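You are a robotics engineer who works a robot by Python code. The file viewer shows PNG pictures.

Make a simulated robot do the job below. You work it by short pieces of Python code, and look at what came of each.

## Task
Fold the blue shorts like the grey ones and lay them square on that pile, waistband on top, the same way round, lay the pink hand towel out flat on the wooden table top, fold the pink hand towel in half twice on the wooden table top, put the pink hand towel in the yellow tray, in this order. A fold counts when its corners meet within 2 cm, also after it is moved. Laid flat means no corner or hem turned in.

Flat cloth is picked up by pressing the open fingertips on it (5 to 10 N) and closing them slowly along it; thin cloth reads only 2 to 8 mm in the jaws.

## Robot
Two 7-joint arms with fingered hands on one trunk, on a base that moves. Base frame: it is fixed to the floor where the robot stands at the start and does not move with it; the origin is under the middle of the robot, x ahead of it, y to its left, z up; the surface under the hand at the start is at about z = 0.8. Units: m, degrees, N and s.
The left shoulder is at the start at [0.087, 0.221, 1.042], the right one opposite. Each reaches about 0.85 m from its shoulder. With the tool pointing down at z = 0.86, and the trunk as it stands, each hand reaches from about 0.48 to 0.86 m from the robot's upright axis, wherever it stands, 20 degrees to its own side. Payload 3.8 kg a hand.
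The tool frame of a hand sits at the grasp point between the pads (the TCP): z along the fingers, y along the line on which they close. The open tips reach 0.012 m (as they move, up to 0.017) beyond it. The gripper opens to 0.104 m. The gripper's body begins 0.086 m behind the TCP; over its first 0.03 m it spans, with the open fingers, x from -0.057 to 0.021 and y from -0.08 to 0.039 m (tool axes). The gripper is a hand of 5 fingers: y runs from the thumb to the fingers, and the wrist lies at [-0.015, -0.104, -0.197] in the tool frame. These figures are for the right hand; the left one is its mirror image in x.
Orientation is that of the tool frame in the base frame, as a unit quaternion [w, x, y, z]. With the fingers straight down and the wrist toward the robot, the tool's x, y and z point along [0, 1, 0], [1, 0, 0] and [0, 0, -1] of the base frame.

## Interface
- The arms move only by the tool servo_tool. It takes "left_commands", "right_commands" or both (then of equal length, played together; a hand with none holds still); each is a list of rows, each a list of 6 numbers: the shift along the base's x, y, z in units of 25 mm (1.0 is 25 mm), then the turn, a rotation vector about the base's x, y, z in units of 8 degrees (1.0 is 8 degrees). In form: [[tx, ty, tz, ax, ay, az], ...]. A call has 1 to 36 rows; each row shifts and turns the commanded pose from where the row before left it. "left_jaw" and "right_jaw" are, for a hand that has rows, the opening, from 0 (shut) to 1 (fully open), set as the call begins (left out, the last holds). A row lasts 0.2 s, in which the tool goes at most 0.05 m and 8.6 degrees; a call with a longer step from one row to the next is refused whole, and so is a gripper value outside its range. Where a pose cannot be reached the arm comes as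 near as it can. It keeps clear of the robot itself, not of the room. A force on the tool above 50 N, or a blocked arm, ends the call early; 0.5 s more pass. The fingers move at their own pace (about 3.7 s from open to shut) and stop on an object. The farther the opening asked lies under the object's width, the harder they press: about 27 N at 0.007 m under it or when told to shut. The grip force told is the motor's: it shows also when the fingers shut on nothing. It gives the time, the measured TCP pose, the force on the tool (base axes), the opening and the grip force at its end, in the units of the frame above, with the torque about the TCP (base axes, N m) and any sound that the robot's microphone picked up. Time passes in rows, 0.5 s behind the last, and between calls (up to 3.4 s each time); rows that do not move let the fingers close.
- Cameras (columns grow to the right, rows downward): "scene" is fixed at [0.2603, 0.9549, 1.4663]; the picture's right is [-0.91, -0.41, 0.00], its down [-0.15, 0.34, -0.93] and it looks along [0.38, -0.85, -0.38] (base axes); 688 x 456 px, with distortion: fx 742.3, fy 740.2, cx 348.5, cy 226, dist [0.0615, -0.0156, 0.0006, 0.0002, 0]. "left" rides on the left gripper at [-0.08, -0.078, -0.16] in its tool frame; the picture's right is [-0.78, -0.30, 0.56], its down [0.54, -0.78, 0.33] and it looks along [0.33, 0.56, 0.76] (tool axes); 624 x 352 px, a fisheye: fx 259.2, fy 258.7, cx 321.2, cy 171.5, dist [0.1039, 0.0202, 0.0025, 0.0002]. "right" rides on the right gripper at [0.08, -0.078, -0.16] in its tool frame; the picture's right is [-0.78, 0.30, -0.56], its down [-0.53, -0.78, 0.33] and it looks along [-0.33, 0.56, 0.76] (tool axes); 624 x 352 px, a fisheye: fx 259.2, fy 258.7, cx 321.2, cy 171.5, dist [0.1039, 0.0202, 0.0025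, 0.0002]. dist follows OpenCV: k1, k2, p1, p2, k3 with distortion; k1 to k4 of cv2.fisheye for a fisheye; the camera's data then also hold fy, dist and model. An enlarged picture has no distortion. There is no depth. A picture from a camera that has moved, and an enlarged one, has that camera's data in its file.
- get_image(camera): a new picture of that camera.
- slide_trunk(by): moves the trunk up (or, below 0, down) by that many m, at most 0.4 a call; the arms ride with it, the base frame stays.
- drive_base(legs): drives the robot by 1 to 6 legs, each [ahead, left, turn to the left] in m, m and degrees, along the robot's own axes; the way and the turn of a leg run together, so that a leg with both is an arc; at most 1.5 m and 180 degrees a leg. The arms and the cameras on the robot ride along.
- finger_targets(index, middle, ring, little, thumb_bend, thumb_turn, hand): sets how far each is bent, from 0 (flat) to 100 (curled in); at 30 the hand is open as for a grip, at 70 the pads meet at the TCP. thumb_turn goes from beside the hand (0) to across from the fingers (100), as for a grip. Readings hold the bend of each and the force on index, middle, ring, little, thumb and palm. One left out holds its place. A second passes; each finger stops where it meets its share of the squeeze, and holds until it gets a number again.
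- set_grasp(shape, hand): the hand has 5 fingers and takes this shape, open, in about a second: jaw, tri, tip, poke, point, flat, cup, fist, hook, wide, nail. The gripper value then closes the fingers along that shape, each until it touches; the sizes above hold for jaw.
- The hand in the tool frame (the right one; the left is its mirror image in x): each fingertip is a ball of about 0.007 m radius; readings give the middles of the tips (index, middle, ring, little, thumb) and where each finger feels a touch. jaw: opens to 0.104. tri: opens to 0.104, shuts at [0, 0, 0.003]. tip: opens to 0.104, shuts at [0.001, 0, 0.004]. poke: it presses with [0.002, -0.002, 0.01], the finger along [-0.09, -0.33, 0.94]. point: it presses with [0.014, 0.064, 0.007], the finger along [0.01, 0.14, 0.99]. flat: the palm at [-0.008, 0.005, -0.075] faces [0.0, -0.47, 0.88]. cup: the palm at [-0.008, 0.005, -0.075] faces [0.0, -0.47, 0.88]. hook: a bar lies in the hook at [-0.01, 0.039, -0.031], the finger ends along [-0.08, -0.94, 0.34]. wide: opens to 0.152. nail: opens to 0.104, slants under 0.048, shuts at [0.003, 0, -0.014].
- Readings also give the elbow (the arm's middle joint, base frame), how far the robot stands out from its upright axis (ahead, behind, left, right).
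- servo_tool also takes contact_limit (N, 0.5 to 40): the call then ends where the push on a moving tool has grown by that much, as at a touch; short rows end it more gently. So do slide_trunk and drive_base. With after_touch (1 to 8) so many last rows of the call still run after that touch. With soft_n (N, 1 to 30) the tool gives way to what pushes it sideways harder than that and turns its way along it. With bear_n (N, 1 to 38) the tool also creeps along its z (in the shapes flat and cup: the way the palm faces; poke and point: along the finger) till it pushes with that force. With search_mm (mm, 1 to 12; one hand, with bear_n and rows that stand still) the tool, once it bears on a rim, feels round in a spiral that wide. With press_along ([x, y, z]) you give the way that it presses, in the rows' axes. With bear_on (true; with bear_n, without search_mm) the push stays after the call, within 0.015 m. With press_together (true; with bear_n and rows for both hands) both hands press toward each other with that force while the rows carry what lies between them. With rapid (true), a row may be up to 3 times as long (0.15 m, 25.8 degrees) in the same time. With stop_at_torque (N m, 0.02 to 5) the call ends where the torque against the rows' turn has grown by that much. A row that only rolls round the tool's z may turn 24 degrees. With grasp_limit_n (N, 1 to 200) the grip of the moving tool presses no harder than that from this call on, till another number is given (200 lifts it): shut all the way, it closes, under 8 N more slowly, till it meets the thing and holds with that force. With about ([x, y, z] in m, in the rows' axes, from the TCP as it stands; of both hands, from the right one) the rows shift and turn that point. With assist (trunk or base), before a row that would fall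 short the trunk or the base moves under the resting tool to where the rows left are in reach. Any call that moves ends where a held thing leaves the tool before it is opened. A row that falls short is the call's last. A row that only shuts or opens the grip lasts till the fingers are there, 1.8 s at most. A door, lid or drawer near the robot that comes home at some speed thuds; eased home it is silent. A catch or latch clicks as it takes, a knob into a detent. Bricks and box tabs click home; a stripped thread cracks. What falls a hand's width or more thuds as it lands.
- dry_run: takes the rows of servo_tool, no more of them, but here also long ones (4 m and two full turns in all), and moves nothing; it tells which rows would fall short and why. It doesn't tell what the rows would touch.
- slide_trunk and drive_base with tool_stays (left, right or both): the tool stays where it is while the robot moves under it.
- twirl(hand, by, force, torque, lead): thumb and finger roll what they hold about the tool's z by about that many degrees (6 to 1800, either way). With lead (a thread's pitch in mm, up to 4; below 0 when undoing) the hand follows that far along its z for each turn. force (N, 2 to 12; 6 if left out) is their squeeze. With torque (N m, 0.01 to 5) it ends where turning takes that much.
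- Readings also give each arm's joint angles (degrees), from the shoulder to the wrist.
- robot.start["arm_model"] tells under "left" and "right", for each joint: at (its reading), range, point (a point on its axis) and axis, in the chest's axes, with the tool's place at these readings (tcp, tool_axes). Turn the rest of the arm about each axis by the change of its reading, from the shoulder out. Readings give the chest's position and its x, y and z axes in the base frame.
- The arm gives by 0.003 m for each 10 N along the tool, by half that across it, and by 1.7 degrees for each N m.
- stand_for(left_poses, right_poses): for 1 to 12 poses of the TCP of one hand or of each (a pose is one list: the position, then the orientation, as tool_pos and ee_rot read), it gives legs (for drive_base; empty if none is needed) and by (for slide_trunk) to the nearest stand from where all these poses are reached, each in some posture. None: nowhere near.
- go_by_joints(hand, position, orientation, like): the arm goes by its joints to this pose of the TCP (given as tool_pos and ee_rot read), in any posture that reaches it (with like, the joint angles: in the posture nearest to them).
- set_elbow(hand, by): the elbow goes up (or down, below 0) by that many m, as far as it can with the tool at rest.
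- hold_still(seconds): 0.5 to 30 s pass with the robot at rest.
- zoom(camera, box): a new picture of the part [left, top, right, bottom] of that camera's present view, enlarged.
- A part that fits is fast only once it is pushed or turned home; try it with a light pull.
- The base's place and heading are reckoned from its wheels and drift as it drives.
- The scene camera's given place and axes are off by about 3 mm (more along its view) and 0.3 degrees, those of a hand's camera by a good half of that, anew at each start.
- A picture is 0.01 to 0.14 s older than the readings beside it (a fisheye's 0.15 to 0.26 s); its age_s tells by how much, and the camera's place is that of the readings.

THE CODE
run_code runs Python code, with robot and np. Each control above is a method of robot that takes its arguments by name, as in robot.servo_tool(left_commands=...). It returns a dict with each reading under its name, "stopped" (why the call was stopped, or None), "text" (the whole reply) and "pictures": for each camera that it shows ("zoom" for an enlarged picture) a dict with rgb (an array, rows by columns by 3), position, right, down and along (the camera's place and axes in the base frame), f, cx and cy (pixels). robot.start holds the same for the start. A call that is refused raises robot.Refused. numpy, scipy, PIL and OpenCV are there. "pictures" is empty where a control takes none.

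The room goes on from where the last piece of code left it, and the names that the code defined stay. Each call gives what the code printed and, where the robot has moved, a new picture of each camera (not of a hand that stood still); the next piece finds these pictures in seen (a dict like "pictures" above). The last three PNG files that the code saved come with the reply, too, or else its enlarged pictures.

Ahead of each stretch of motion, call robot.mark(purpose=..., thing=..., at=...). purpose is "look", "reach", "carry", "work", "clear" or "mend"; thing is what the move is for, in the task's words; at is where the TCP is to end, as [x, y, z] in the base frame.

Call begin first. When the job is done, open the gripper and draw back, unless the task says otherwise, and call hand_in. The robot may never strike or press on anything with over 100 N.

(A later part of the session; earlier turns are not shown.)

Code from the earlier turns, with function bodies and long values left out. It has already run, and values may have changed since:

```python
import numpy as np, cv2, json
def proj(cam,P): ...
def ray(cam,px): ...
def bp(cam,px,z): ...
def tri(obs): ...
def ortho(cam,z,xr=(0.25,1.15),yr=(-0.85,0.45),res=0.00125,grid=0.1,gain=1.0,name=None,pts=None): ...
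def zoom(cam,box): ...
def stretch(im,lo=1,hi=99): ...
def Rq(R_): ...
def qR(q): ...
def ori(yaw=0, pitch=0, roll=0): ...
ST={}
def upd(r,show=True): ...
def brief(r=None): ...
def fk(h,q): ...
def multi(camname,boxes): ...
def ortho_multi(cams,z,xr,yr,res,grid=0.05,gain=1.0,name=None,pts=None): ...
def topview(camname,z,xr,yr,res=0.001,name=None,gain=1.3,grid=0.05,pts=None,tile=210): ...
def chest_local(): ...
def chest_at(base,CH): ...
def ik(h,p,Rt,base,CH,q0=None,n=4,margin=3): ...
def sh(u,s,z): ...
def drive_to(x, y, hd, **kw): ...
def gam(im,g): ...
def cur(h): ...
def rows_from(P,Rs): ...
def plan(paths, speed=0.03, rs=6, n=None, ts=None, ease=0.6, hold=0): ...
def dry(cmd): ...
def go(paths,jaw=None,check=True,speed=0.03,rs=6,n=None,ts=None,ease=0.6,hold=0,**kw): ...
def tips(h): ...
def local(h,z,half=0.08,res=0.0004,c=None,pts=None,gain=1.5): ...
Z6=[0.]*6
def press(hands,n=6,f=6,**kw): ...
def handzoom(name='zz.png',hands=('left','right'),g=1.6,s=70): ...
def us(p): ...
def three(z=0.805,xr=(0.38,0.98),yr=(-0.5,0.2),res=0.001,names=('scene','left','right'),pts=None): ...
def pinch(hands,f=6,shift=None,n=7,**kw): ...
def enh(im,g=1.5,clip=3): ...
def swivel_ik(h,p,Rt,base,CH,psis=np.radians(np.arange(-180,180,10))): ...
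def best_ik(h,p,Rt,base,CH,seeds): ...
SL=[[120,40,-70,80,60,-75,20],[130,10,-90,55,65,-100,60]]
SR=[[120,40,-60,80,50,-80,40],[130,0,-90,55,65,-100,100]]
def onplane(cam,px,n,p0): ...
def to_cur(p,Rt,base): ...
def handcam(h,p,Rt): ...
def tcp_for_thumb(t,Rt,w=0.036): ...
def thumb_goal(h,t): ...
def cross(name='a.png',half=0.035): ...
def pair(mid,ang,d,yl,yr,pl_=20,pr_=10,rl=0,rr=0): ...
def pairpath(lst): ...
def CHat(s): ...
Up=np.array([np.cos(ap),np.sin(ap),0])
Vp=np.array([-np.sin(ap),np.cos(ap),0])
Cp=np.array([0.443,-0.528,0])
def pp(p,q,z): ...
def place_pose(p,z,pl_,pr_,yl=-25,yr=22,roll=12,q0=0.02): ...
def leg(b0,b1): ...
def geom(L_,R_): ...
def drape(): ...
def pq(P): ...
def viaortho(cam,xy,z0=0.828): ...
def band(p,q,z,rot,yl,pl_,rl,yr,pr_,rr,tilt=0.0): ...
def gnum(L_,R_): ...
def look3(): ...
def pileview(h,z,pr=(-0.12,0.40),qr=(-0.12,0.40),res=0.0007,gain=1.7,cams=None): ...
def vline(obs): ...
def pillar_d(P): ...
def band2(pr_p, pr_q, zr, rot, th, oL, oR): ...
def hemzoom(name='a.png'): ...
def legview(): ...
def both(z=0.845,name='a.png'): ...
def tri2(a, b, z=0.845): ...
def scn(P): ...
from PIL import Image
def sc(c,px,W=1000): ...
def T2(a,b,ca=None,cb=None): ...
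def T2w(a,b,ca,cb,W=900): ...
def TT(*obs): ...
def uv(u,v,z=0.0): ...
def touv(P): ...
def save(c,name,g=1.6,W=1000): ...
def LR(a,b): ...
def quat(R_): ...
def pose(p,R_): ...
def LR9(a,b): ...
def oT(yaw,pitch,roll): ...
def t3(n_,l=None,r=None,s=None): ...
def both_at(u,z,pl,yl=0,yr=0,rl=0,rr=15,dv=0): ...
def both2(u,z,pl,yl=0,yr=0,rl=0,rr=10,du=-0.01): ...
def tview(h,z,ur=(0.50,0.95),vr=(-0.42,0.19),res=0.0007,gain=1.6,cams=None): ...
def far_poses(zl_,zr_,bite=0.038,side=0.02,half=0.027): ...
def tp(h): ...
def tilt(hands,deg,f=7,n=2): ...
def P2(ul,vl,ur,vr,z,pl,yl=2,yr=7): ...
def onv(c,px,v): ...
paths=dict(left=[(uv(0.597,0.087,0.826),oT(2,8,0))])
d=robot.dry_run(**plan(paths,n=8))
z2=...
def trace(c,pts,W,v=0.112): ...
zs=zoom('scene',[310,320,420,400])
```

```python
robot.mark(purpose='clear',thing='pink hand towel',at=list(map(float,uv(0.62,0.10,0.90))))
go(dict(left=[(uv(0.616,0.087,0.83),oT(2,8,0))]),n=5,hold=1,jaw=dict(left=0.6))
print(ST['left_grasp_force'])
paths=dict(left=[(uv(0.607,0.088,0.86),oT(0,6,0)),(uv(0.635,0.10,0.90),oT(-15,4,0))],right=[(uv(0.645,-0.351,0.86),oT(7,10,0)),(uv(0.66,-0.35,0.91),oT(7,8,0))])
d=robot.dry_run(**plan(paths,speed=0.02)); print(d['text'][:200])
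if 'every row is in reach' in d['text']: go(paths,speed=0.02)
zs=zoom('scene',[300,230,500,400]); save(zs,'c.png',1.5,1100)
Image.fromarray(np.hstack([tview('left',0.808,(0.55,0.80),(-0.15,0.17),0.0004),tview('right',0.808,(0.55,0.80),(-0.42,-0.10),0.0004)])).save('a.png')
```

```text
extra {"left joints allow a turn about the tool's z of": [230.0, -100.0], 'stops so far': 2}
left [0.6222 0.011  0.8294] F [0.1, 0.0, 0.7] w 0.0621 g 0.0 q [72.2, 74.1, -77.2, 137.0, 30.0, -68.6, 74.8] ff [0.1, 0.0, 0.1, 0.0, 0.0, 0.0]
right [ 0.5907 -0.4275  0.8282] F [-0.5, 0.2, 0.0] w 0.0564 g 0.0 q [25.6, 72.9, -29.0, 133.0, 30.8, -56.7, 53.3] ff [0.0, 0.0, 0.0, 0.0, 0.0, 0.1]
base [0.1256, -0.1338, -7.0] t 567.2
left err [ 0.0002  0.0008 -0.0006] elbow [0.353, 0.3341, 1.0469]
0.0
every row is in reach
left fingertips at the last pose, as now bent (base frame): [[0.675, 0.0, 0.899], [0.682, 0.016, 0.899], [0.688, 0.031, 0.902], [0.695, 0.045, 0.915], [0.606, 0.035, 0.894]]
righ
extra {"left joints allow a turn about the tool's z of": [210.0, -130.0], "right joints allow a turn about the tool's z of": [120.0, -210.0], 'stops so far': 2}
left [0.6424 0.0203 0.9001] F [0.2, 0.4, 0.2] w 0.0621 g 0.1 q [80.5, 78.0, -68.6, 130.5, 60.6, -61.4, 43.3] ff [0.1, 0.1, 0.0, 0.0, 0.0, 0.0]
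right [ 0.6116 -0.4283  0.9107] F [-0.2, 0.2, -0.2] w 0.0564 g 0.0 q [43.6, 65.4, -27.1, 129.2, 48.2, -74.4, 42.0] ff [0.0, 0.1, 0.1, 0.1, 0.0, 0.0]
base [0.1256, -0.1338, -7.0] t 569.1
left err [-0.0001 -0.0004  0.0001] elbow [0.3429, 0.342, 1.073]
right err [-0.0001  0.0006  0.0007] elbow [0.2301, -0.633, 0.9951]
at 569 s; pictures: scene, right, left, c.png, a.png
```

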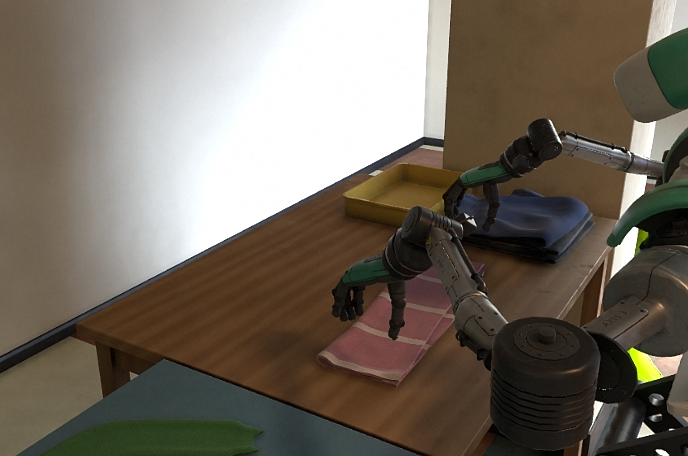

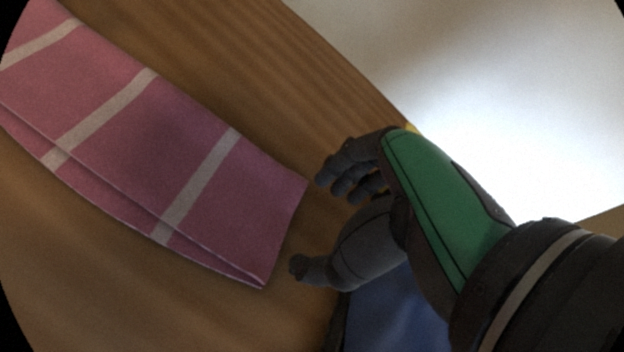

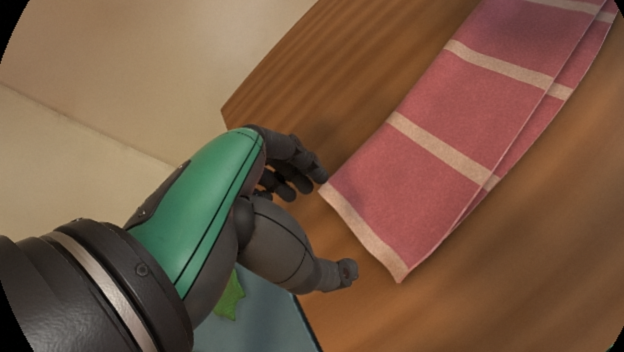

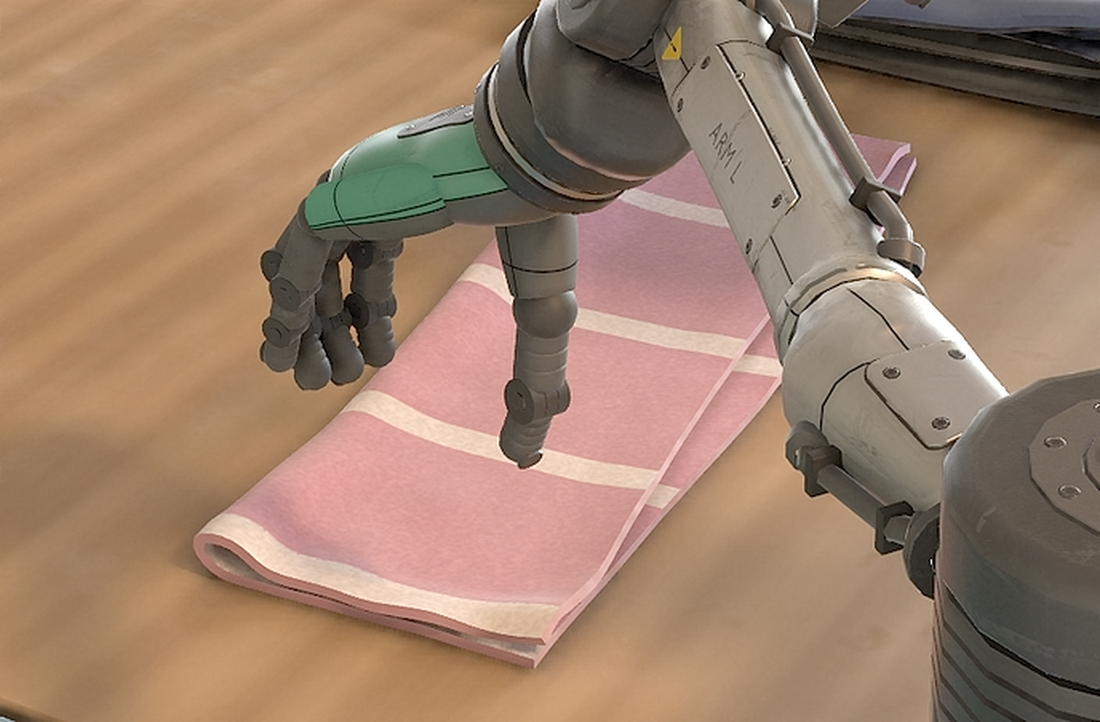

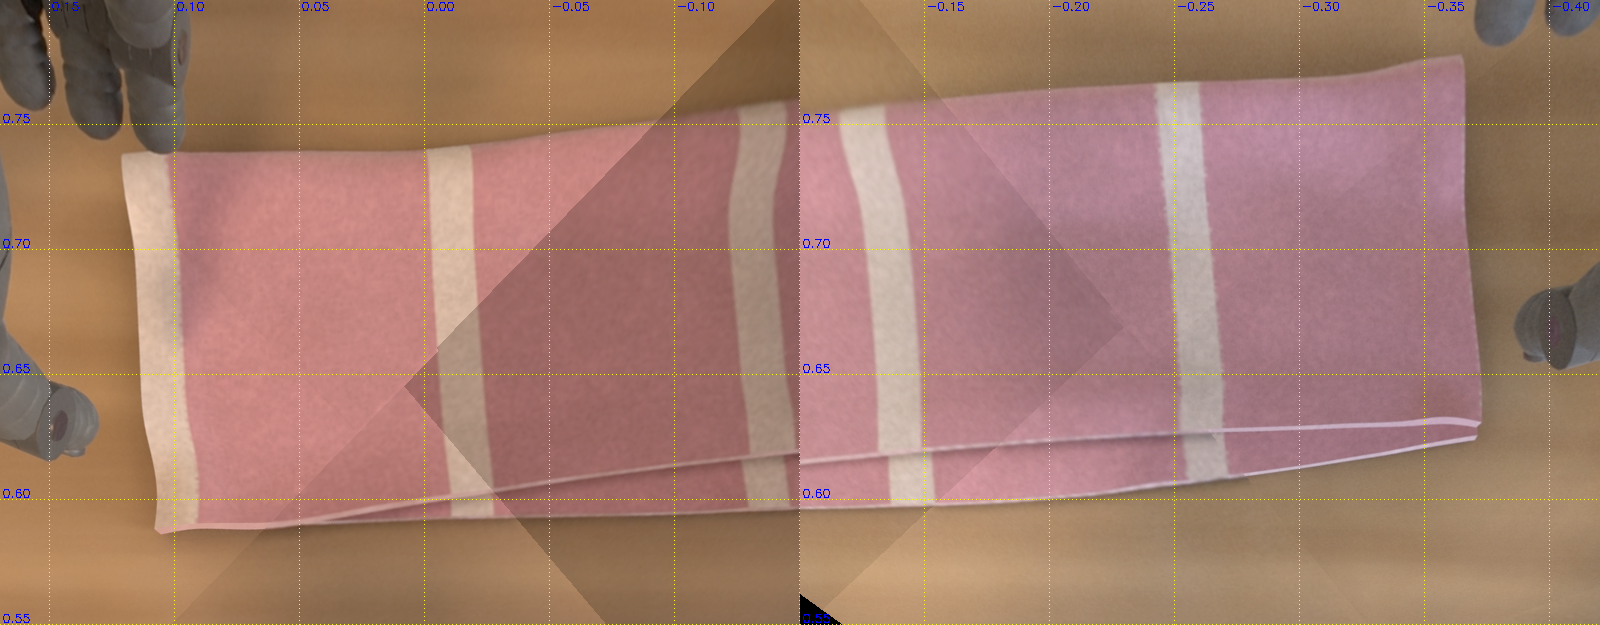

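```python
import inspect
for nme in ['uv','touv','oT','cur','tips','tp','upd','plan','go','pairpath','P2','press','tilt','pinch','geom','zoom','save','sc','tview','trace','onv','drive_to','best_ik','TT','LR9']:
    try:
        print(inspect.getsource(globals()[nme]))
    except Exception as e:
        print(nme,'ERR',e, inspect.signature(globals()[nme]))
save('scene','s.png',1.0,1376)
```

```text
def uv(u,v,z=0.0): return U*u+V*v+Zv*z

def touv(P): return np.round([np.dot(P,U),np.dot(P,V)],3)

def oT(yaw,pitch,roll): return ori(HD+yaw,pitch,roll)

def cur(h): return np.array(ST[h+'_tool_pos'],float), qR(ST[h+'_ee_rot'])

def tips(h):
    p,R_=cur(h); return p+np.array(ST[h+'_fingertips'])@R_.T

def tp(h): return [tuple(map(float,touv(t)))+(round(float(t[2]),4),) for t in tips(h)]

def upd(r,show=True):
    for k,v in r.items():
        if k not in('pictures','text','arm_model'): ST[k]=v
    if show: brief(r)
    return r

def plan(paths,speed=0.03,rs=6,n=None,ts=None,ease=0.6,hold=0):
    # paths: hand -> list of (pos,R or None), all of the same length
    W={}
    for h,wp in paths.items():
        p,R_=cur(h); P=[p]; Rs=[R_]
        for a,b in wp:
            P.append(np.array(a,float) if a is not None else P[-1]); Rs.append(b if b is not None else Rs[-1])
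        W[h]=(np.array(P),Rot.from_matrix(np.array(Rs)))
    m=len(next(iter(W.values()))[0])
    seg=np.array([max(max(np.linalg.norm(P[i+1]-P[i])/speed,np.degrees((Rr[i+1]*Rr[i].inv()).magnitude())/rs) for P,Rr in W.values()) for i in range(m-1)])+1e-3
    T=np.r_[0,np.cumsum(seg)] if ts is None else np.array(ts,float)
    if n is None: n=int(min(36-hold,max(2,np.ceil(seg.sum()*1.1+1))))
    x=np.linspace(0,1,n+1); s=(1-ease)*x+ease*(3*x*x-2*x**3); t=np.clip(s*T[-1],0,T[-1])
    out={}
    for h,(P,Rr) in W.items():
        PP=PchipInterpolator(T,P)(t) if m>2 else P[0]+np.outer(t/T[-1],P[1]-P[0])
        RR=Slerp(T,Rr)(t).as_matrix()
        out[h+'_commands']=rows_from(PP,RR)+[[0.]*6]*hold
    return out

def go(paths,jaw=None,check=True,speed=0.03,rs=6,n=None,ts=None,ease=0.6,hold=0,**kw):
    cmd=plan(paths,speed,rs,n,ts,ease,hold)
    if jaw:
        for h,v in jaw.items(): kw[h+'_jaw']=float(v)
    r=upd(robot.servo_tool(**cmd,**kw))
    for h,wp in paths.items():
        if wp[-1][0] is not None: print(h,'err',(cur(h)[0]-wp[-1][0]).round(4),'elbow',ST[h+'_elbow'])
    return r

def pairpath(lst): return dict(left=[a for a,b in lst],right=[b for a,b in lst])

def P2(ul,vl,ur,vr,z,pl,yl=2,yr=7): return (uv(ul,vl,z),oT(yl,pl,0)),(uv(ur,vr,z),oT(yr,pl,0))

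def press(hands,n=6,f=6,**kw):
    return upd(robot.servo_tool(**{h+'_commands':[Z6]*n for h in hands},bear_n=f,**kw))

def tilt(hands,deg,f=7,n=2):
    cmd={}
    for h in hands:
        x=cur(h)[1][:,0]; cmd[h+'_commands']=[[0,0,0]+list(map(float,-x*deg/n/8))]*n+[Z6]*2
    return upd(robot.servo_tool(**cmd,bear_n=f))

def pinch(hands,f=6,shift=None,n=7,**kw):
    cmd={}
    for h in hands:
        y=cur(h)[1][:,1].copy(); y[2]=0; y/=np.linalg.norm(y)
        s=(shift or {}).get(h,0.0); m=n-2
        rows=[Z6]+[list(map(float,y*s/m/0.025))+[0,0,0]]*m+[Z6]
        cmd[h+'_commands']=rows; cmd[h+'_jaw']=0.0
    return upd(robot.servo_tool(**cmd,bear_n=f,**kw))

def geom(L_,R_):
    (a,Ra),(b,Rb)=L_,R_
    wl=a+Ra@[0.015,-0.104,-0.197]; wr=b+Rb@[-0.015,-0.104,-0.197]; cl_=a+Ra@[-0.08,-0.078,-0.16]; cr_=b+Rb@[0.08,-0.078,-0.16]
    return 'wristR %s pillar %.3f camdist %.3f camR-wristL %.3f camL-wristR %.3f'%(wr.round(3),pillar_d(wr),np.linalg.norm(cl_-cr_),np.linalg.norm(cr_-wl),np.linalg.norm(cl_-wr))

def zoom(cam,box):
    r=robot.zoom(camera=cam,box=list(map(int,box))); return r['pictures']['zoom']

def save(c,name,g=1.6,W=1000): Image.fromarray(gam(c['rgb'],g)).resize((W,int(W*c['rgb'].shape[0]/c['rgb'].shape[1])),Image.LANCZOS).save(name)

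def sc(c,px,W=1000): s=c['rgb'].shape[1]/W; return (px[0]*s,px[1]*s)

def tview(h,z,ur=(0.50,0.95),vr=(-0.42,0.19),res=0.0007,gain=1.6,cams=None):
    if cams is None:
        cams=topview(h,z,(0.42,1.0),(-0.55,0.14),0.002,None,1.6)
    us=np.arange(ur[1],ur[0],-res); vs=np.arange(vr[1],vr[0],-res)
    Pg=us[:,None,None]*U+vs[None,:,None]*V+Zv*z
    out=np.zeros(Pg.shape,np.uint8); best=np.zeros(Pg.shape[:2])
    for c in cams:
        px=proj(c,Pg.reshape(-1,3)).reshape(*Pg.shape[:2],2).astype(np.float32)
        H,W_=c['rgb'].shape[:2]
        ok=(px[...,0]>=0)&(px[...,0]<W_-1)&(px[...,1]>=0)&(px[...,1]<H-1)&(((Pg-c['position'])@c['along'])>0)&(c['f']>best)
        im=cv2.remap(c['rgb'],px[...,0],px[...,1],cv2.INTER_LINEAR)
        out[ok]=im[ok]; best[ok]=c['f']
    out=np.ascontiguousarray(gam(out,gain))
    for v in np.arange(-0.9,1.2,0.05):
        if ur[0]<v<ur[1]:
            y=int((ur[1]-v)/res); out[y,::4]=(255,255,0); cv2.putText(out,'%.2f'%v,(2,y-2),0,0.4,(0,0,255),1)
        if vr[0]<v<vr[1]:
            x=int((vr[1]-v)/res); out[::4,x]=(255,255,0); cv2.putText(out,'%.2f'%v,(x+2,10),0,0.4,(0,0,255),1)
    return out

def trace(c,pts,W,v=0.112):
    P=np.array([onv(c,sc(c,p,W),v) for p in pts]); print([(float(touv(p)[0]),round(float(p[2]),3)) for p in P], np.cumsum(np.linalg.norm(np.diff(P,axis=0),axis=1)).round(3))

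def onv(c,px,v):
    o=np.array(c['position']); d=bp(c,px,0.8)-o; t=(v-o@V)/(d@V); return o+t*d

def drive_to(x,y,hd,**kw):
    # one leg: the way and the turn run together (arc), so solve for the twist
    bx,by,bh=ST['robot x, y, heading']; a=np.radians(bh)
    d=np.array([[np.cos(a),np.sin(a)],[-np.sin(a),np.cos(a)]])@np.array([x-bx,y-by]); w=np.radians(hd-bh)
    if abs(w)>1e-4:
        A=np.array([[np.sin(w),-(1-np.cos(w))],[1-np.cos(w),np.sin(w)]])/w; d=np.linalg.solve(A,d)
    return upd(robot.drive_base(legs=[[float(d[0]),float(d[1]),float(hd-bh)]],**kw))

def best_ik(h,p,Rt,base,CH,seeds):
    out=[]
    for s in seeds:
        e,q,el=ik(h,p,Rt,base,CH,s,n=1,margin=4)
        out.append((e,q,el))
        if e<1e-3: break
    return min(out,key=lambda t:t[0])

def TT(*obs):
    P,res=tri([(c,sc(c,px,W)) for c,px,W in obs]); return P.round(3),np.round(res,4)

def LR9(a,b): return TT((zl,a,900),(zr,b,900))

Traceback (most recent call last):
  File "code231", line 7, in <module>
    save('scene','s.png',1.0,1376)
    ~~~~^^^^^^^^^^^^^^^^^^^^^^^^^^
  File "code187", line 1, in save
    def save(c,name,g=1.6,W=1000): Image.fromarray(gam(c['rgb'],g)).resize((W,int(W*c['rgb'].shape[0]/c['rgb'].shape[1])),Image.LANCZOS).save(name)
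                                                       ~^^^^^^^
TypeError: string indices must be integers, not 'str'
at 569 s; pictures: none, as the robot has not moved
```

```python
s0=robot.get_image(camera='scene')['pictures']['scene']
save(s0,'s.png',1.0,1376)
l0=robot.get_image(camera='left')['pictures']['left']; r0=robot.get_image(camera='right')['pictures']['right']
save(l0,'l.png',1.3,1100); save(r0,'r.png',1.3,1100)
print({k:v for k,v in ST.items()})
```

```text
{'stopped': None, 'clock': 569.1, 'left_tool_pos': [0.6424, 0.0203, 0.9001], 'left_ee_rot': [0.028, 0.827, 0.562, 0.017], 'left_wrist_force': [0.2, 0.4, 0.2], 'left_torque': [-0.04, 0.05, -0.04], 'left_grip_width': 0.0621, 'left_grasp_force': 0.1, 'left_shape': 'jaw', 'left_bend': [46.0, 46.0, 46.0, 46.0, 46.0, 99.0], 'left_finger forces': [0.1, 0.1, 0.0, 0.0, 0.0, 0.0], 'left_fingertips': [[-0.0059, 0.0378, 0.0035], [0.0105, 0.0387, 0.0038], [0.0265, 0.0389, 0.0019], [0.0429, 0.0406, -0.0123], [0.0005, -0.0389, 0.0033]], 'left_joint angles': [80.5, 78.0, -68.6, 130.5, 60.6, -61.4, 43.3], 'left_elbow': [0.3429, 0.342, 1.073], 'right_tool_pos': [0.6116, -0.4283, 0.9107], 'right_ee_rot': [0.048, 0.707, 0.704, 0.049], 'right_wrist_force': [-0.2, 0.2, -0.2], 'right_torque': [-0.02, -0.05, -0.02], 'right_grip_width': 0.0564, 'right_grasp_force': 0.0, 'right_shape': 'jaw', 'right_bend': [48.0, 48.0, 48.0, 48.0, 48.0, 100.0], 'right_finger forces': [0.0, 0.1, 0.1, 0.1, 0.0, 0.0], 'right_fingertips': [[0.0058, 0.0359, 0.0045], [-0.011, 0.0357, 0.0044], [-0.027, 0.0354, 0.0004], [-0.0434, 0.0386, -0.0119], [0.0001, -0.0366, 0.0026]], 'right_joint angles': [43.6, 65.4, -27.1, 129.2, 48.2, -74.4, 42.0], 'right_elbow': [0.2301, -0.633, 0.9951], 'trunk travel left (down, up)': [-0.177, 0.279], 'robot x, y, heading':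 [0.1256, -0.1338, -7.0], 'stands out': [0.58, 0.34, 0.57, 0.56], 'chest position': [0.1579, -0.1396, 1.1022], 'chest axes': [[0.9719, -0.1198, -0.2024], [0.1223, 0.9925, 0.0001], [0.2009, -0.0248, 0.9793]], 'stops so far': 2, 'stopped in leg 1': "the robot was blocked (the scanner: something stands in the base's way); the commanded pose is now the measured one", "left joints allow a turn about the tool's z of": [210.0, -130.0], "right joints allow a turn about the tool's z of": [120.0, -210.0], 'left_mean force': [-0.09, 0.29, 0.28], 'right_mean force': [-0.45, 0.16, -0.11], 'left hand out of reach, approached as far as the arm can': 'row 4 (row 4: the arm is stretched; short by 0.007 m and 4.0 degrees)', 'stopped in row 6 (left hand)': "the force on the tool changed by as much as was asked; the commanded pose now lies on the row's line, as far along as the tool got", 'stopped in row 8 (right hand)': "the force on the tool changed by as much as was asked; the commanded pose now lies on the row's line, as far along as the tool got", 'right_touch': [[0.0099, 0.029, 0.0124], None, None, None, None], 'stopped in row 7 (left hand)': "the force on the tool changed by as much as was asked; the commanded pose now lies on the row's line, as far along as the tool got", 'left_touch': [[-0.01, 0.0296, 0.0121], None, None, None, None], 'stopped in row 9 (right hand)': "the force on the tool changed by as much as was asked; the commanded pose now lies on the row's line, as far along as the tool got", 'stopped in row 4 (right hand)': "the force on the tool changed by as much as was asked; the commanded pose now lies on the row's line, as far along as the tool got", 'stopped in row 3 (right hand)': "the force on the tool changed by as much as was asked; the commanded pose now lies on the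 row's line, as far along as the tool got", 'stopped in row 5 (right hand)': "the force on the tool changed by as much as was asked; the commanded pose now lies on the row's line, as far along as the tool got", 'stopped in row 8 (left hand)': 'the held thing left the tool; the commanded pose is now the measured one'}
at 569 s; pictures: s.png, l.png, r.png
```

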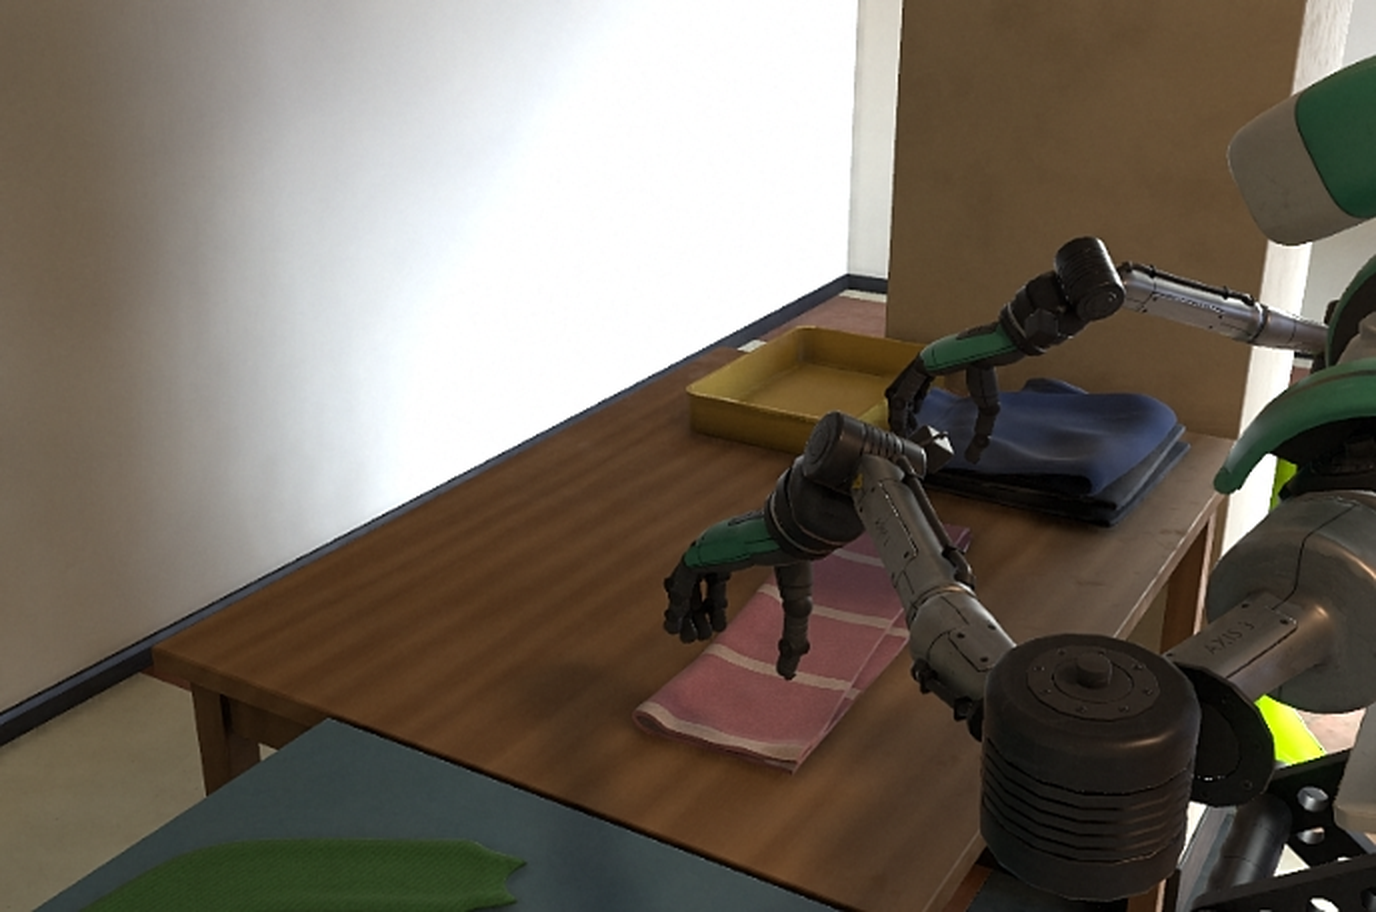

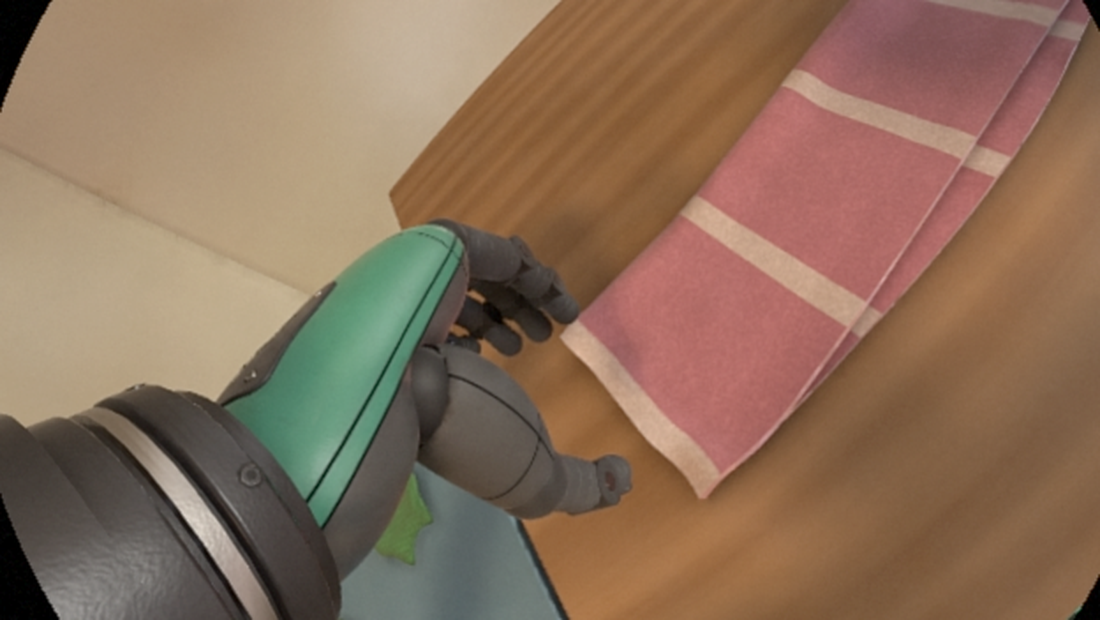

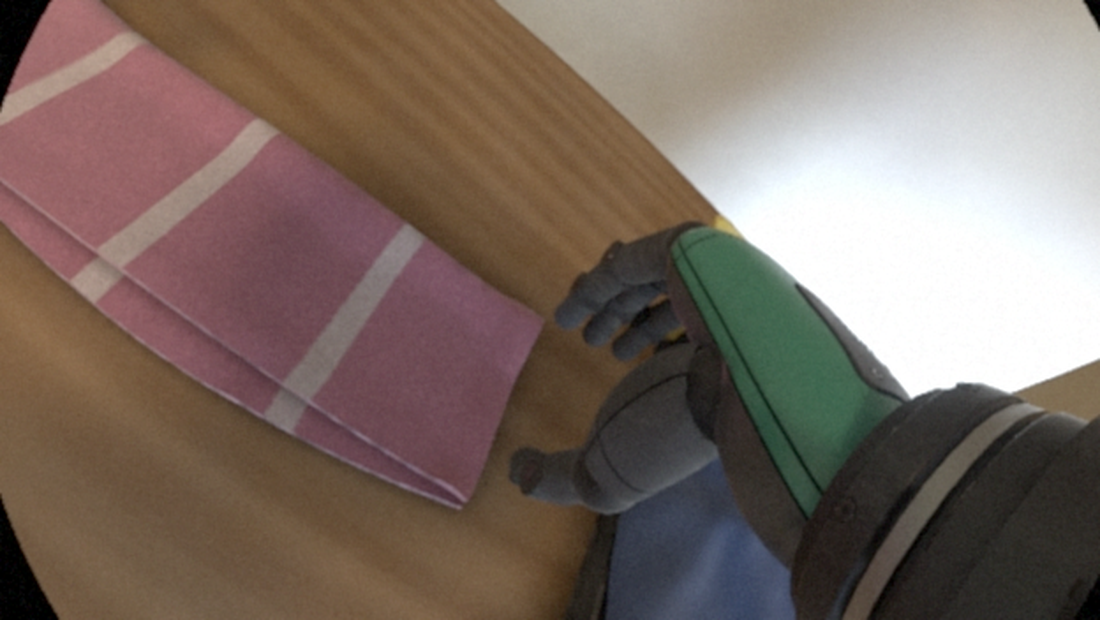

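```python
print(SL,SR)
print(robot.start['arm_model']['right'])
z=zoom('scene',[330,145,500,245]); save(z,'z.png',1.2,1200); ztray=z
```

```text
[[120, 40, -70, 80, 60, -75, 20], [130, 10, -90, 55, 65, -100, 60]] [[120, 40, -60, 80, 50, -80, 40], [130, 0, -90, 55, 65, -100, 100]]
{'at': [68.33, 124.59, -19.37, 126.39, 117.2, -70.47, 21.32], 'range': [[-66.0, 170.0], [-23.0, 147.0], [-147.0, 147.0], [2.0, 144.0], [-164.0, 164.0], [-115.0, 115.0], [-172.0, 172.0]], 'point': [[0.0396, -0.152, 0.0002], [0.0396, -0.221, 0.0002], [-0.0066, -0.2931, 0.0186], [-0.0966, -0.467, 0.0844], [-0.0149, -0.4545, 0.1555], [0.163, -0.3794, 0.2671], [0.2069, -0.3795, 0.234]], 'axis': [[0.0, -1.0, 0.0001], [-0.3691, -0.0001, -0.9294], [-0.5276, -0.8233, 0.2096], [-0.5995, 0.5356, 0.5948], [0.7975, 0.337, 0.5004], [0.214, -0.9335, 0.2877], [0.7982, -0.0027, -0.6024]], 'slides': [False, False, False, False, False, False, False], 'tcp': [0.3177, -0.3648, 0.1062], 'tool_axes': [[0.0054, 1.0, 0.0027], [0.9615, -0.006, 0.2749], [0.2749, 0.0011, -0.9615]]}
at 569 s; pictures: z.png
```

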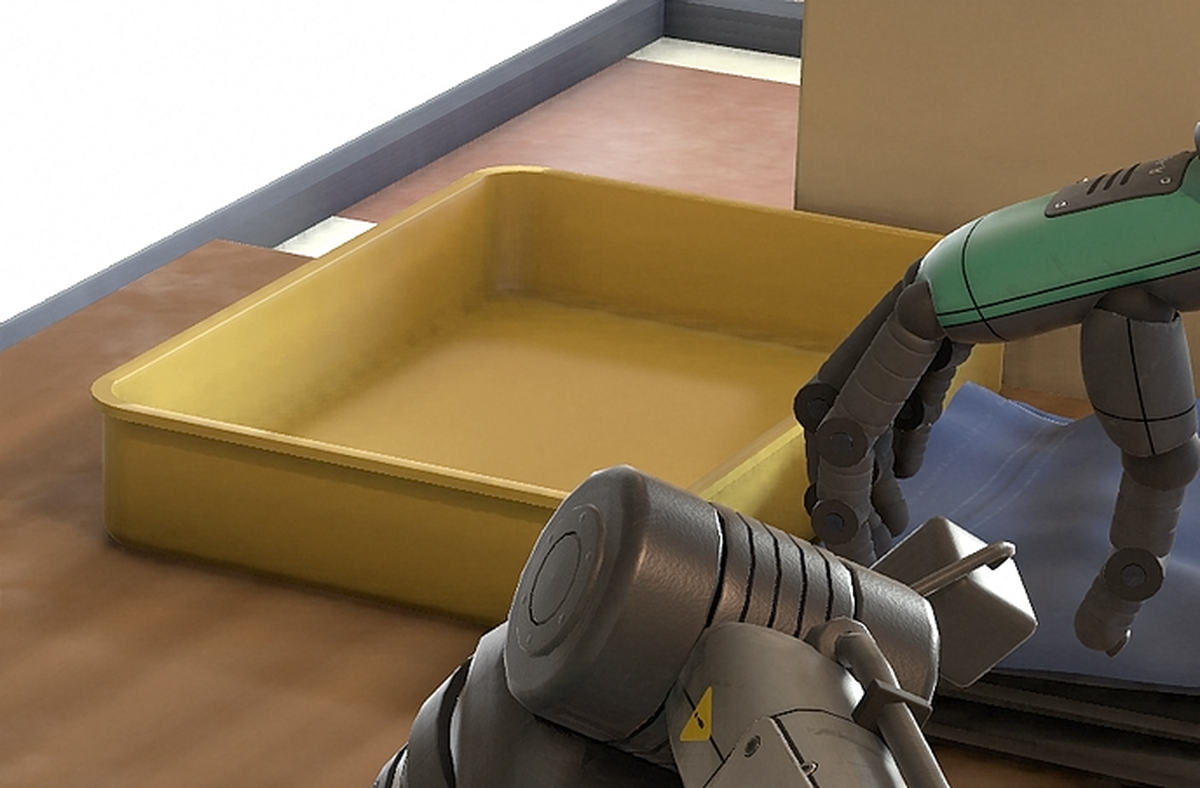

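```python
def B(c,px,z,W=1200): 
    P=bp(c,sc(c,px,W),z); return P.round(3),touv(P)
print('bottom left edge',B(ztray,(110,543),0.801),B(ztray,(480,622),0.801))
for nm,px in dict(farleft=(88,390),leftrim1=(130,408),leftrim2=(560,494),far1=(110,372),far2=(470,174),right1=(550,169),right2=(940,234),near1=(700,492),near2=(800,432)).items(): print(nm,B(ztray,px,0.86))
print('floor corner',B(ztray,(500,297),0.805),B(ztray,(820,352),0.805))
print(Cp,Up,Vp)
base=ST['robot x, y, heading']
def chk(h,u,v,z,yaw,pit,rol,base,s):
    e,q,el=best_ik(h,uv(u,v,z),oT(yaw,pit,rol),base,CHat(s),SL if h=='left' else SR)
    return '%.3f q%s el%s'%(e,q.round(0),el.round(2))
for s in (0.045,0.0):
  print('s',s)
  for nm,h,v0,v1,y in [('A','right',0.10,-0.35,94),('B','left',-0.355,0.09,-86),('C','left',0.10,-0.35,-86),('D','right',-0.355,0.09,94)]:
    u0=0.66 if v0>0 else 0.695; u1=0.66 if v1>0 else 0.695
    print(nm,chk(h,u0,v0,0.815,y,0,0,base,s)); print('  mid',chk(h,0.68,-0.13,1.0,y,0,0,base,s)); print('  end',chk(h,u1,v1,0.84,y,0,0,base,s)); print('  end25',chk(h,u1,v1,0.84,y,25 if nm in 'AB' else -25,0,base,s))
```

```text
bottom left edge (array([ 0.955, -0.595,  0.801]), array([ 1.021, -0.473])) (array([ 0.812, -0.579,  0.801]), array([ 0.877, -0.474]))
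farleft (array([ 0.958, -0.585,  0.86 ]), array([ 1.023, -0.462]))
leftrim1 (array([ 0.938, -0.575,  0.86 ]), array([ 1.002, -0.454]))
leftrim2 (array([ 0.777, -0.556,  0.86 ]), array([ 0.84 , -0.456]))
far1 (array([ 0.959, -0.605,  0.86 ]), array([ 1.027, -0.482]))
far2 (array([ 0.925, -0.869,  0.86 ]), array([ 1.026, -0.748]))
right1 (array([ 0.899, -0.888,  0.86 ]), array([ 1.002, -0.77 ]))
right2 (array([ 0.739, -0.87 ,  0.86 ]), array([ 0.841, -0.772]))
near1 (array([ 0.737, -0.577,  0.86 ]), array([ 0.802, -0.481]))
near2 (array([ 0.724, -0.644,  0.86 ]), array([ 0.798, -0.55 ]))
floor corner (array([ 0.919, -0.889,  0.805]), array([ 1.021, -0.768])) (array([ 0.785, -0.877,  0.805]), array([ 0.887, -0.773]))
[ 0.443 -0.528  0.   ] [ 0.99488071 -0.1010563   0.        ] [0.1010563  0.99488071 0.        ]
s 0.045
A 0.000 q[ 82.  -9. -72.  53.  84. -65. -41.] el[ 0.45 -0.32  1.  ]
  mid 0.000 q[ 93.  26. -59.  81. 101. -87. -40.] el[ 0.43 -0.5   1.07]
  end 0.000 q[ 78.  52. -63.  78. 109. -82. -73.] el[ 0.33 -0.6   1.02]
  end25 0.000 q[ 72.  51. -60.  64. 133. -84. -91.] el[ 0.32 -0.59  1.  ]
B 0.000 q[ 87. -19. -73.  33.  88. -60. -43.] el[ 0.47 -0.07  1.03]
  mid 0.000 q[ 96.  25. -64.  83. 100. -80. -29.] el[0.51 0.15 1.08]
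  end 0.000 q[ 80.  60. -71.  94. 111. -70. -60.] el[0.41 0.29 1.04]
  end25 0.000 q[ 70.  64. -67.  86. 139. -65. -85.] el[0.39 0.31 1.02]
C 0.000 q[ 78.  60. -72.  92. 111. -68. -63.] el[0.41 0.3  1.03]
  mid 0.000 q[ 96.  25. -64.  83. 100. -80. -29.] el[0.51 0.15 1.08]
  end 0.000 q[ 89. -16. -73.  38.  88. -62. -39.] el[ 0.48 -0.06  1.04]
  end25 0.044 q[ 98. -19. -90.  40.  91. -68. -27.] el[ 0.47 -0.08  1.07]
D 0.000 q[ 77.  52. -65.  76. 110. -80. -76.] el[ 0.33 -0.59  1.02]
  mid 0.000 q[ 93.  26. -59.  81. 101. -87. -40.] el[ 0.43 -0.5   1.07]
  end 0.000 q[ 84.  -6. -71.  57.  85. -67. -39.] el[ 0.45 -0.34  1.01]
  end25 0.016 q[ 98. -19. -90.  42.  93. -75. -34.] el[ 0.45 -0.27  1.08]
s 0.0
A 0.000 q[ 90.  -6. -72.  61.  86. -68. -34.] el[ 0.47 -0.34  0.97]
  mid 0.000 q[101.  25. -56.  82. 103. -91. -35.] el[ 0.45 -0.5   1.03]
  end 0.000 q[ 85.  55. -61.  84. 111. -86. -68.] el[ 0.34 -0.61  0.99]
  end25 0.000 q[ 76.  57. -57.  74. 134. -84. -84.] el[ 0.32 -0.61  0.97]
B 0.000 q[ 94. -13. -74.  47.  88. -63. -33.] el[ 0.5  -0.05  0.99]
  mid 0.000 q[102.  24. -59.  84. 100. -86. -25.] el[0.53 0.14 1.04]
  end 0.000 q[ 86.  63. -66.  99. 112. -75. -54.] el[0.42 0.3  1.  ]
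  end25 0.000 q[ 69.  67. -55.  94. 136. -68. -76.] el[0.39 0.32 0.97]
C 0.000 q[ 84.  64. -68.  98. 112. -72. -58.] el[0.42 0.31 1.  ]
  mid 0.000 q[102.  24. -59.  84. 100. -86. -25.] el[0.53 0.14 1.04]
  end 0.000 q[ 97. -12. -76.  49.  91. -64. -31.] el[ 0.51 -0.04  1.01]
  end25 0.037 q[108. -19. -90.  42.  96. -72. -25.] el[ 0.49 -0.08  1.05]
D 0.000 q[ 80.  55. -59.  83. 109. -85. -70.] el[ 0.33 -0.61  0.97]
  mid 0.000 q[101.  25. -56.  82. 103. -91. -35.] el[ 0.45 -0.5   1.03]
  end 0.000 q[ 93.  -3. -72.  64.  89. -69. -32.] el[ 0.47 -0.35  0.99]
  end25 0.010 q[108. -19. -90.  44.  98. -79. -31.] el[ 0.47 -0.27  1.05]
at 569 s; pictures: none, as the robot has not moved
```

```python
def bs(u,v,hd): p=uv(u,v); return [p[0],p[1],hd]
for b in [bs(0.19,-0.117,-7),bs(0.19,-0.2,-7),bs(0.19,-0.27,-7),bs(0.17,-0.2,-20),bs(0.15,-0.276,-28)]:
  for s in (0.045,-0.02):
    print(np.round(b,3),s)
    print('  R first',chk('right',0.912,-0.70,1.03,90,10,0,b,s))
    print('  R last ',chk('right',0.912,-0.515,0.835,90,0,0,b,s))
    print('  L last ',chk('left',0.912,-0.515,0.835,-90,10,0,b,s))
pa=dict(left=[(uv(0.66,-0.08,0.93),oT(-50,0,0)),(uv(0.688,-0.30,0.90),oT(-84,-4,0)),(uv(0.69,-0.355,0.85),oT(-87,-6,0))],
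        right=[(uv(0.61,-0.44,0.97),oT(7,8,0)),(uv(0.585,-0.52,0.99),oT(7,6,0)),(uv(0.58,-0.53,0.99),oT(7,6,0))])
print(robot.dry_run(**plan(pa,speed=0.035))['text'])
```

```text
[ 0.174 -0.14  -7.   ] 0.045
  R first 0.149 q[ 112.   43.  -66.   11.  102.  -92. -112.] el[ 0.42 -0.57  1.14]
  R last  0.068 q[  96.   29.  -78.   11.  115.  -83. -109.] el[ 0.47 -0.51  1.07]
  L last  0.164 q[ 90. -19. -90.  31. 118. -24. -58.] el[ 0.52 -0.08  1.04]
[ 0.174 -0.14  -7.   ] -0.02
  R first 0.148 q[ 124.   43.  -62.   11.   96.  -98. -108.] el[ 0.43 -0.58  1.1 ]
  R last  0.052 q[ 107.   30.  -69.   11.  104.  -93. -106.] el[ 0.49 -0.52  1.03]
  L last  0.143 q[102. -19. -90.  33. 120. -28. -52.] el[ 0.54 -0.09  0.99]
[ 0.164 -0.222 -7.   ] 0.045
  R first 0.117 q[ 112.   38.  -67.   11.  107.  -95. -106.] el[ 0.43 -0.64  1.15]
  R last  0.050 q[  95.   22.  -75.   11.  112.  -84. -103.] el[ 0.48 -0.57  1.07]
  L last  0.119 q[ 92. -19. -90.  24. 124. -33. -66.] el[ 0.51 -0.16  1.04]
[ 0.164 -0.222 -7.   ] -0.02
  R first 0.116 q[ 125.   39.  -70.   11.  107. -101. -102.] el[ 0.44 -0.64  1.1 ]
  R last  0.033 q[107.  23. -73.  11. 110. -93. -99.] el[ 0.5  -0.57  1.03]
  L last  0.099 q[104. -19. -90.  25. 126. -39. -60.] el[ 0.53 -0.17  1.  ]
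[ 0.155 -0.291 -7.   ] 0.045
  R first 0.093 q[ 111.   34.  -71.   11.  112.  -96. -102.] el[ 0.43 -0.69  1.15]
  R last  0.038 q[ 95.  17. -72.  11. 110. -83. -98.] el[ 0.48 -0.61  1.07]
  L last  0.089 q[ 93. -19. -90.  16. 129. -43. -73.] el[ 0.5  -0.23  1.05]
[ 0.155 -0.291 -7.   ] -0.02
  R first 0.091 q[ 125.   34.  -79.   11.  119. -102.  -97.] el[ 0.45 -0.69  1.1 ]
  R last  0.021 q[107.  17. -70.  11. 107. -92. -94.] el[ 0.5  -0.62  1.03]
  L last  0.069 q[105. -19. -90.  17. 130. -50. -67.] el[ 0.53 -0.24  1.01]
[  0.144  -0.219 -20.   ] 0.045
  R first 0.153 q[ 110.   23.  -76.   11.  118.  -83. -106.] el[ 0.37 -0.63  1.14]
  R last  0.094 q[  96.    7.  -79.   11.  114.  -73. -103.] el[ 0.41 -0.56  1.07]
  L last  0.089 q[ 92. -13. -77.  11. 116. -42. -70.] el[ 0.51 -0.22  1.05]
[  0.144  -0.219 -20.   ] -0.02
  R first 0.149 q[ 122.   23.  -81.   11.  123.  -89. -102.] el[ 0.38 -0.63  1.09]
  R last  0.076 q[107.   7. -76.  11. 112. -82. -99.] el[ 0.43 -0.57  1.02]
  L last  0.067 q[104. -14. -76.  11. 115. -50. -64.] el[ 0.54 -0.23  1.01]
[  0.115  -0.292 -28.   ] 0.045
  R first 0.162 q[ 109.    8.  -77.   11.  122.  -76. -102.] el[ 0.32 -0.67  1.14]
  R last  0.119 q[ 94.  -8. -66.  11. 100. -65. -98.] el[ 0.36 -0.59  1.07]
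  L last  0.052 q[ 94.   2. -90.  11. 134. -53. -76.] el[ 0.53 -0.28  1.05]
[  0.115  -0.292 -28.   ] -0.02
  R first 0.156 q[121.   9. -79.  11. 125. -81. -97.] el[ 0.34 -0.68  1.09]
  R last  0.101 q[107.  -8. -73.  11. 109. -73. -94.] el[ 0.38 -0.61  1.02]
  L last  0.031 q[106.   2. -87.  11. 130. -62. -70.] el[ 0.55 -0.3   1.01]
every row is in reach
left fingertips at the last pose, as now bent (base frame): [[0.632, -0.475, 0.842], [0.649, -0.477, 0.842], [0.664, -0.478, 0.845], [0.68, -0.483, 0.858], [0.643, -0.399, 0.851]]
right fingertips at the last pose, as now bent (base frame): [[0.546, -0.592, 0.989], [0.546, -0.609, 0.989], [0.545, -0.625, 0.992], [0.546, -0.641, 1.005], [0.473, -0.598, 0.983]]
at 569 s; pictures: scene
```

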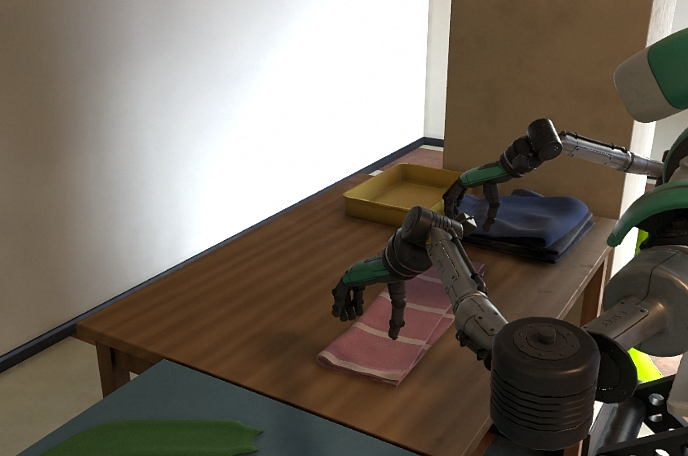

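```python
def wr(h,u,v,z,yaw,pit,rol):
    w=uv(u,v,z)+oT(yaw,pit,rol)@[0.015 if h=='left' else -0.015,-0.104,-0.197]; return touv(w),round(w[2],3)
print(wr('left',0.895,-0.53,0.84,-90,15,15),wr('left',0.895,-0.53,0.84,-90,15,-15))
sg=15 if wr('left',0.895,-0.53,0.84,-90,15,15)[0][0]<0.89 else -15
sg=np.sign(sg); print(sg)
def E(h,u,v,z,yaw,pit,rol,base,s): return best_ik(h,uv(u,v,z),oT(yaw,pit,rol),base,CHat(s),SL if h=='left' else SR)[0]
for b in [(0.146,-0.276,-28),(0.146,-0.35,-28),(0.146,-0.42,-28),(0.146,-0.35,-40),(0.18,-0.40,-15),(0.19,-0.45,-7)]:
  for s in (0.0,-0.06):
    B_=bs(*b)
    print(b,s,'first',[round(E('left',0.895,-0.715,1.01,y,p,sg*r,B_,s),3) for y,p,r in[(-90,45,0),(-90,45,20),(-75,45,15),(-65,50,15)]],
      'last',[round(E('left',0.895,-0.535,0.845,y,p,sg*r,B_,s),3) for y,p,r in[(-90,15,0),(-90,15,15),(-75,15,10),(-65,15,10)]])
```

```text
(array([ 0.859, -0.379]), np.float64(1.001)) (array([ 0.96 , -0.381]), np.float64(0.993))
1
(0.146, -0.276, -28) 0.0 first [np.float64(0.076), np.float64(0.041), np.float64(0.026), np.float64(0.012)] last [np.float64(0.03), np.float64(0.0), np.float64(0.0), np.float64(0.0)]
(0.146, -0.276, -28) -0.06 first [np.float64(0.062), np.float64(0.026), np.float64(0.011), np.float64(0.0)] last [np.float64(0.013), np.float64(0.0), np.float64(0.0), np.float64(0.0)]
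(0.146, -0.35, -28) 0.0 first [np.float64(0.046), np.float64(0.006), np.float64(0.0), np.float64(0.0)] last [np.float64(0.011), np.float64(0.0), np.float64(0.0), np.float64(0.0)]
(0.146, -0.35, -28) -0.06 first [np.float64(0.033), np.float64(0.0), np.float64(0.0), np.float64(0.0)] last [np.float64(0.0), np.float64(0.0), np.float64(0.0), np.float64(0.0)]
(0.146, -0.42, -28) 0.0 first [np.float64(0.023), np.float64(0.0), np.float64(0.0), np.float64(0.0)] last [np.float64(0.0), np.float64(0.0), np.float64(0.0), np.float64(0.0)]
(0.146, -0.42, -28) -0.06 first [np.float64(0.011), np.float64(0.0), np.float64(0.0), np.float64(0.0)] last [np.float64(0.0), np.float64(0.0), np.float64(0.0), np.float64(0.0)]
(0.146, -0.35, -40) 0.0 first [np.float64(0.012), np.float64(0.0), np.float64(0.0), np.float64(0.0)] last [np.float64(0.0), np.float64(0.0), np.float64(0.0), np.float64(0.0)]
(0.146, -0.35, -40) -0.06 first [np.float64(0.0), np.float64(0.0), np.float64(0.0), np.float64(0.0)] last [np.float64(0.0), np.float64(0.0), np.float64(0.0), np.float64(0.0)]
(0.18, -0.4, -15) 0.0 first [np.float64(0.046), np.float64(0.005), np.float64(0.0), np.float64(0.0)] last [np.float64(0.013), np.float64(0.0), np.float64(0.0), np.float64(0.0)]
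(0.18, -0.4, -15) -0.06 first [np.float64(0.033), np.float64(0.0), np.float64(0.0), np.float64(0.0)] last [np.float64(0.0), np.float64(0.0), np.float64(0.0), np.float64(0.0)]
(0.19, -0.45, -7) 0.0 first [np.float64(0.047), np.float64(0.006), np.float64(0.0), np.float64(0.0)] last [np.float64(0.02), np.float64(0.0), np.float64(0.0), np.float64(0.0)]
(0.19, -0.45, -7) -0.06 first [np.float64(0.036), np.float64(0.0), np.float64(0.0), np.float64(0.0)] last [np.float64(0.003), np.float64(0.0), np.float64(0.0), np.float64(0.0)]
at 569 s; pictures: none, as the robot has not moved
```

```python
pa=dict(right=[(uv(0.665,-0.17,0.92),oT(45,4,0)),(uv(0.655,0.05,0.90),oT(88,-3,0)),(uv(0.652,0.103,0.855),oT(94,-6,0))],
        left=[(uv(0.625,0.22,0.96),oT(-30,4,0)),(uv(0.62,0.265,0.98),oT(-39,4,0)),(uv(0.62,0.27,0.98),oT(-40,4,0))])
t=robot.dry_run(**plan(pa,speed=0.035))['text']; print(t)
if 'every row is in reach' in t:
    robot.mark(purpose='reach',thing='pink hand towel',at=list(map(float,uv(0.652,0.103,0.815))))
    go(pa,jaw=dict(right=0.42),speed=0.035)
    print(tp('right'))
    a=tview('right',0.81,ur=(0.53,0.80),vr=(-0.05,0.20),res=0.0005); b=tview('left',0.81,ur=(0.53,0.80),vr=(-0.05,0.20),res=0.0005)
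    Image.fromarray(np.hstack([b,a])).save('t.png')
```

```text
every row is in reach
left fingertips at the last pose, as now bent (base frame): [[0.67, 0.159, 0.979], [0.683, 0.17, 0.979], [0.695, 0.181, 0.982], [0.707, 0.191, 0.995], [0.622, 0.22, 0.974]]
right fingertips at the last pose, as now bent (base frame): [[0.655, 0.056, 0.847], [0.672, 0.056, 0.847], [0.688, 0.055, 0.85], [0.704, 0.057, 0.863], [0.657, -0.016, 0.856]]
extra {"left joints allow a turn about the tool's z of": [80.0, -110.0], "right joints allow a turn about the tool's z of": [100.0, -10.0], 'stops so far': 2}
left [0.6489 0.1912 0.9801] F [0.2, -0.1, -0.1] w 0.0621 g 0.0 q [84.0, 94.9, -61.1, 106.1, 114.9, -64.2, -31.1] ff [0.0, 0.0, 0.0, 0.1, 0.0, 0.1]
right [0.6596 0.0212 0.8548] F [-0.4, -0.2, 0.0] w 0.0441 g 0.0 q [88.7, -12.2, -74.3, 51.1, 85.9, -70.3, -35.5] ff [0.1, 0.0, 0.0, 0.1, 0.1, 0.0]
base [0.1256, -0.1338, -7.0] t 573.4
right err [-0.0001 -0.0004 -0.0002] elbow [0.453, -0.3081, 1.04]
left err [ 0.0003 -0.0001  0.0001] elbow [0.265, 0.365, 1.1082]
[(0.644, 0.131, 0.8477), (0.661, 0.132, 0.8484), (0.676, 0.133, 0.8513), (0.693, 0.137, 0.8627), (0.654, 0.072, 0.8553)]
at 573 s; pictures: scene, right, left, t.png
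```

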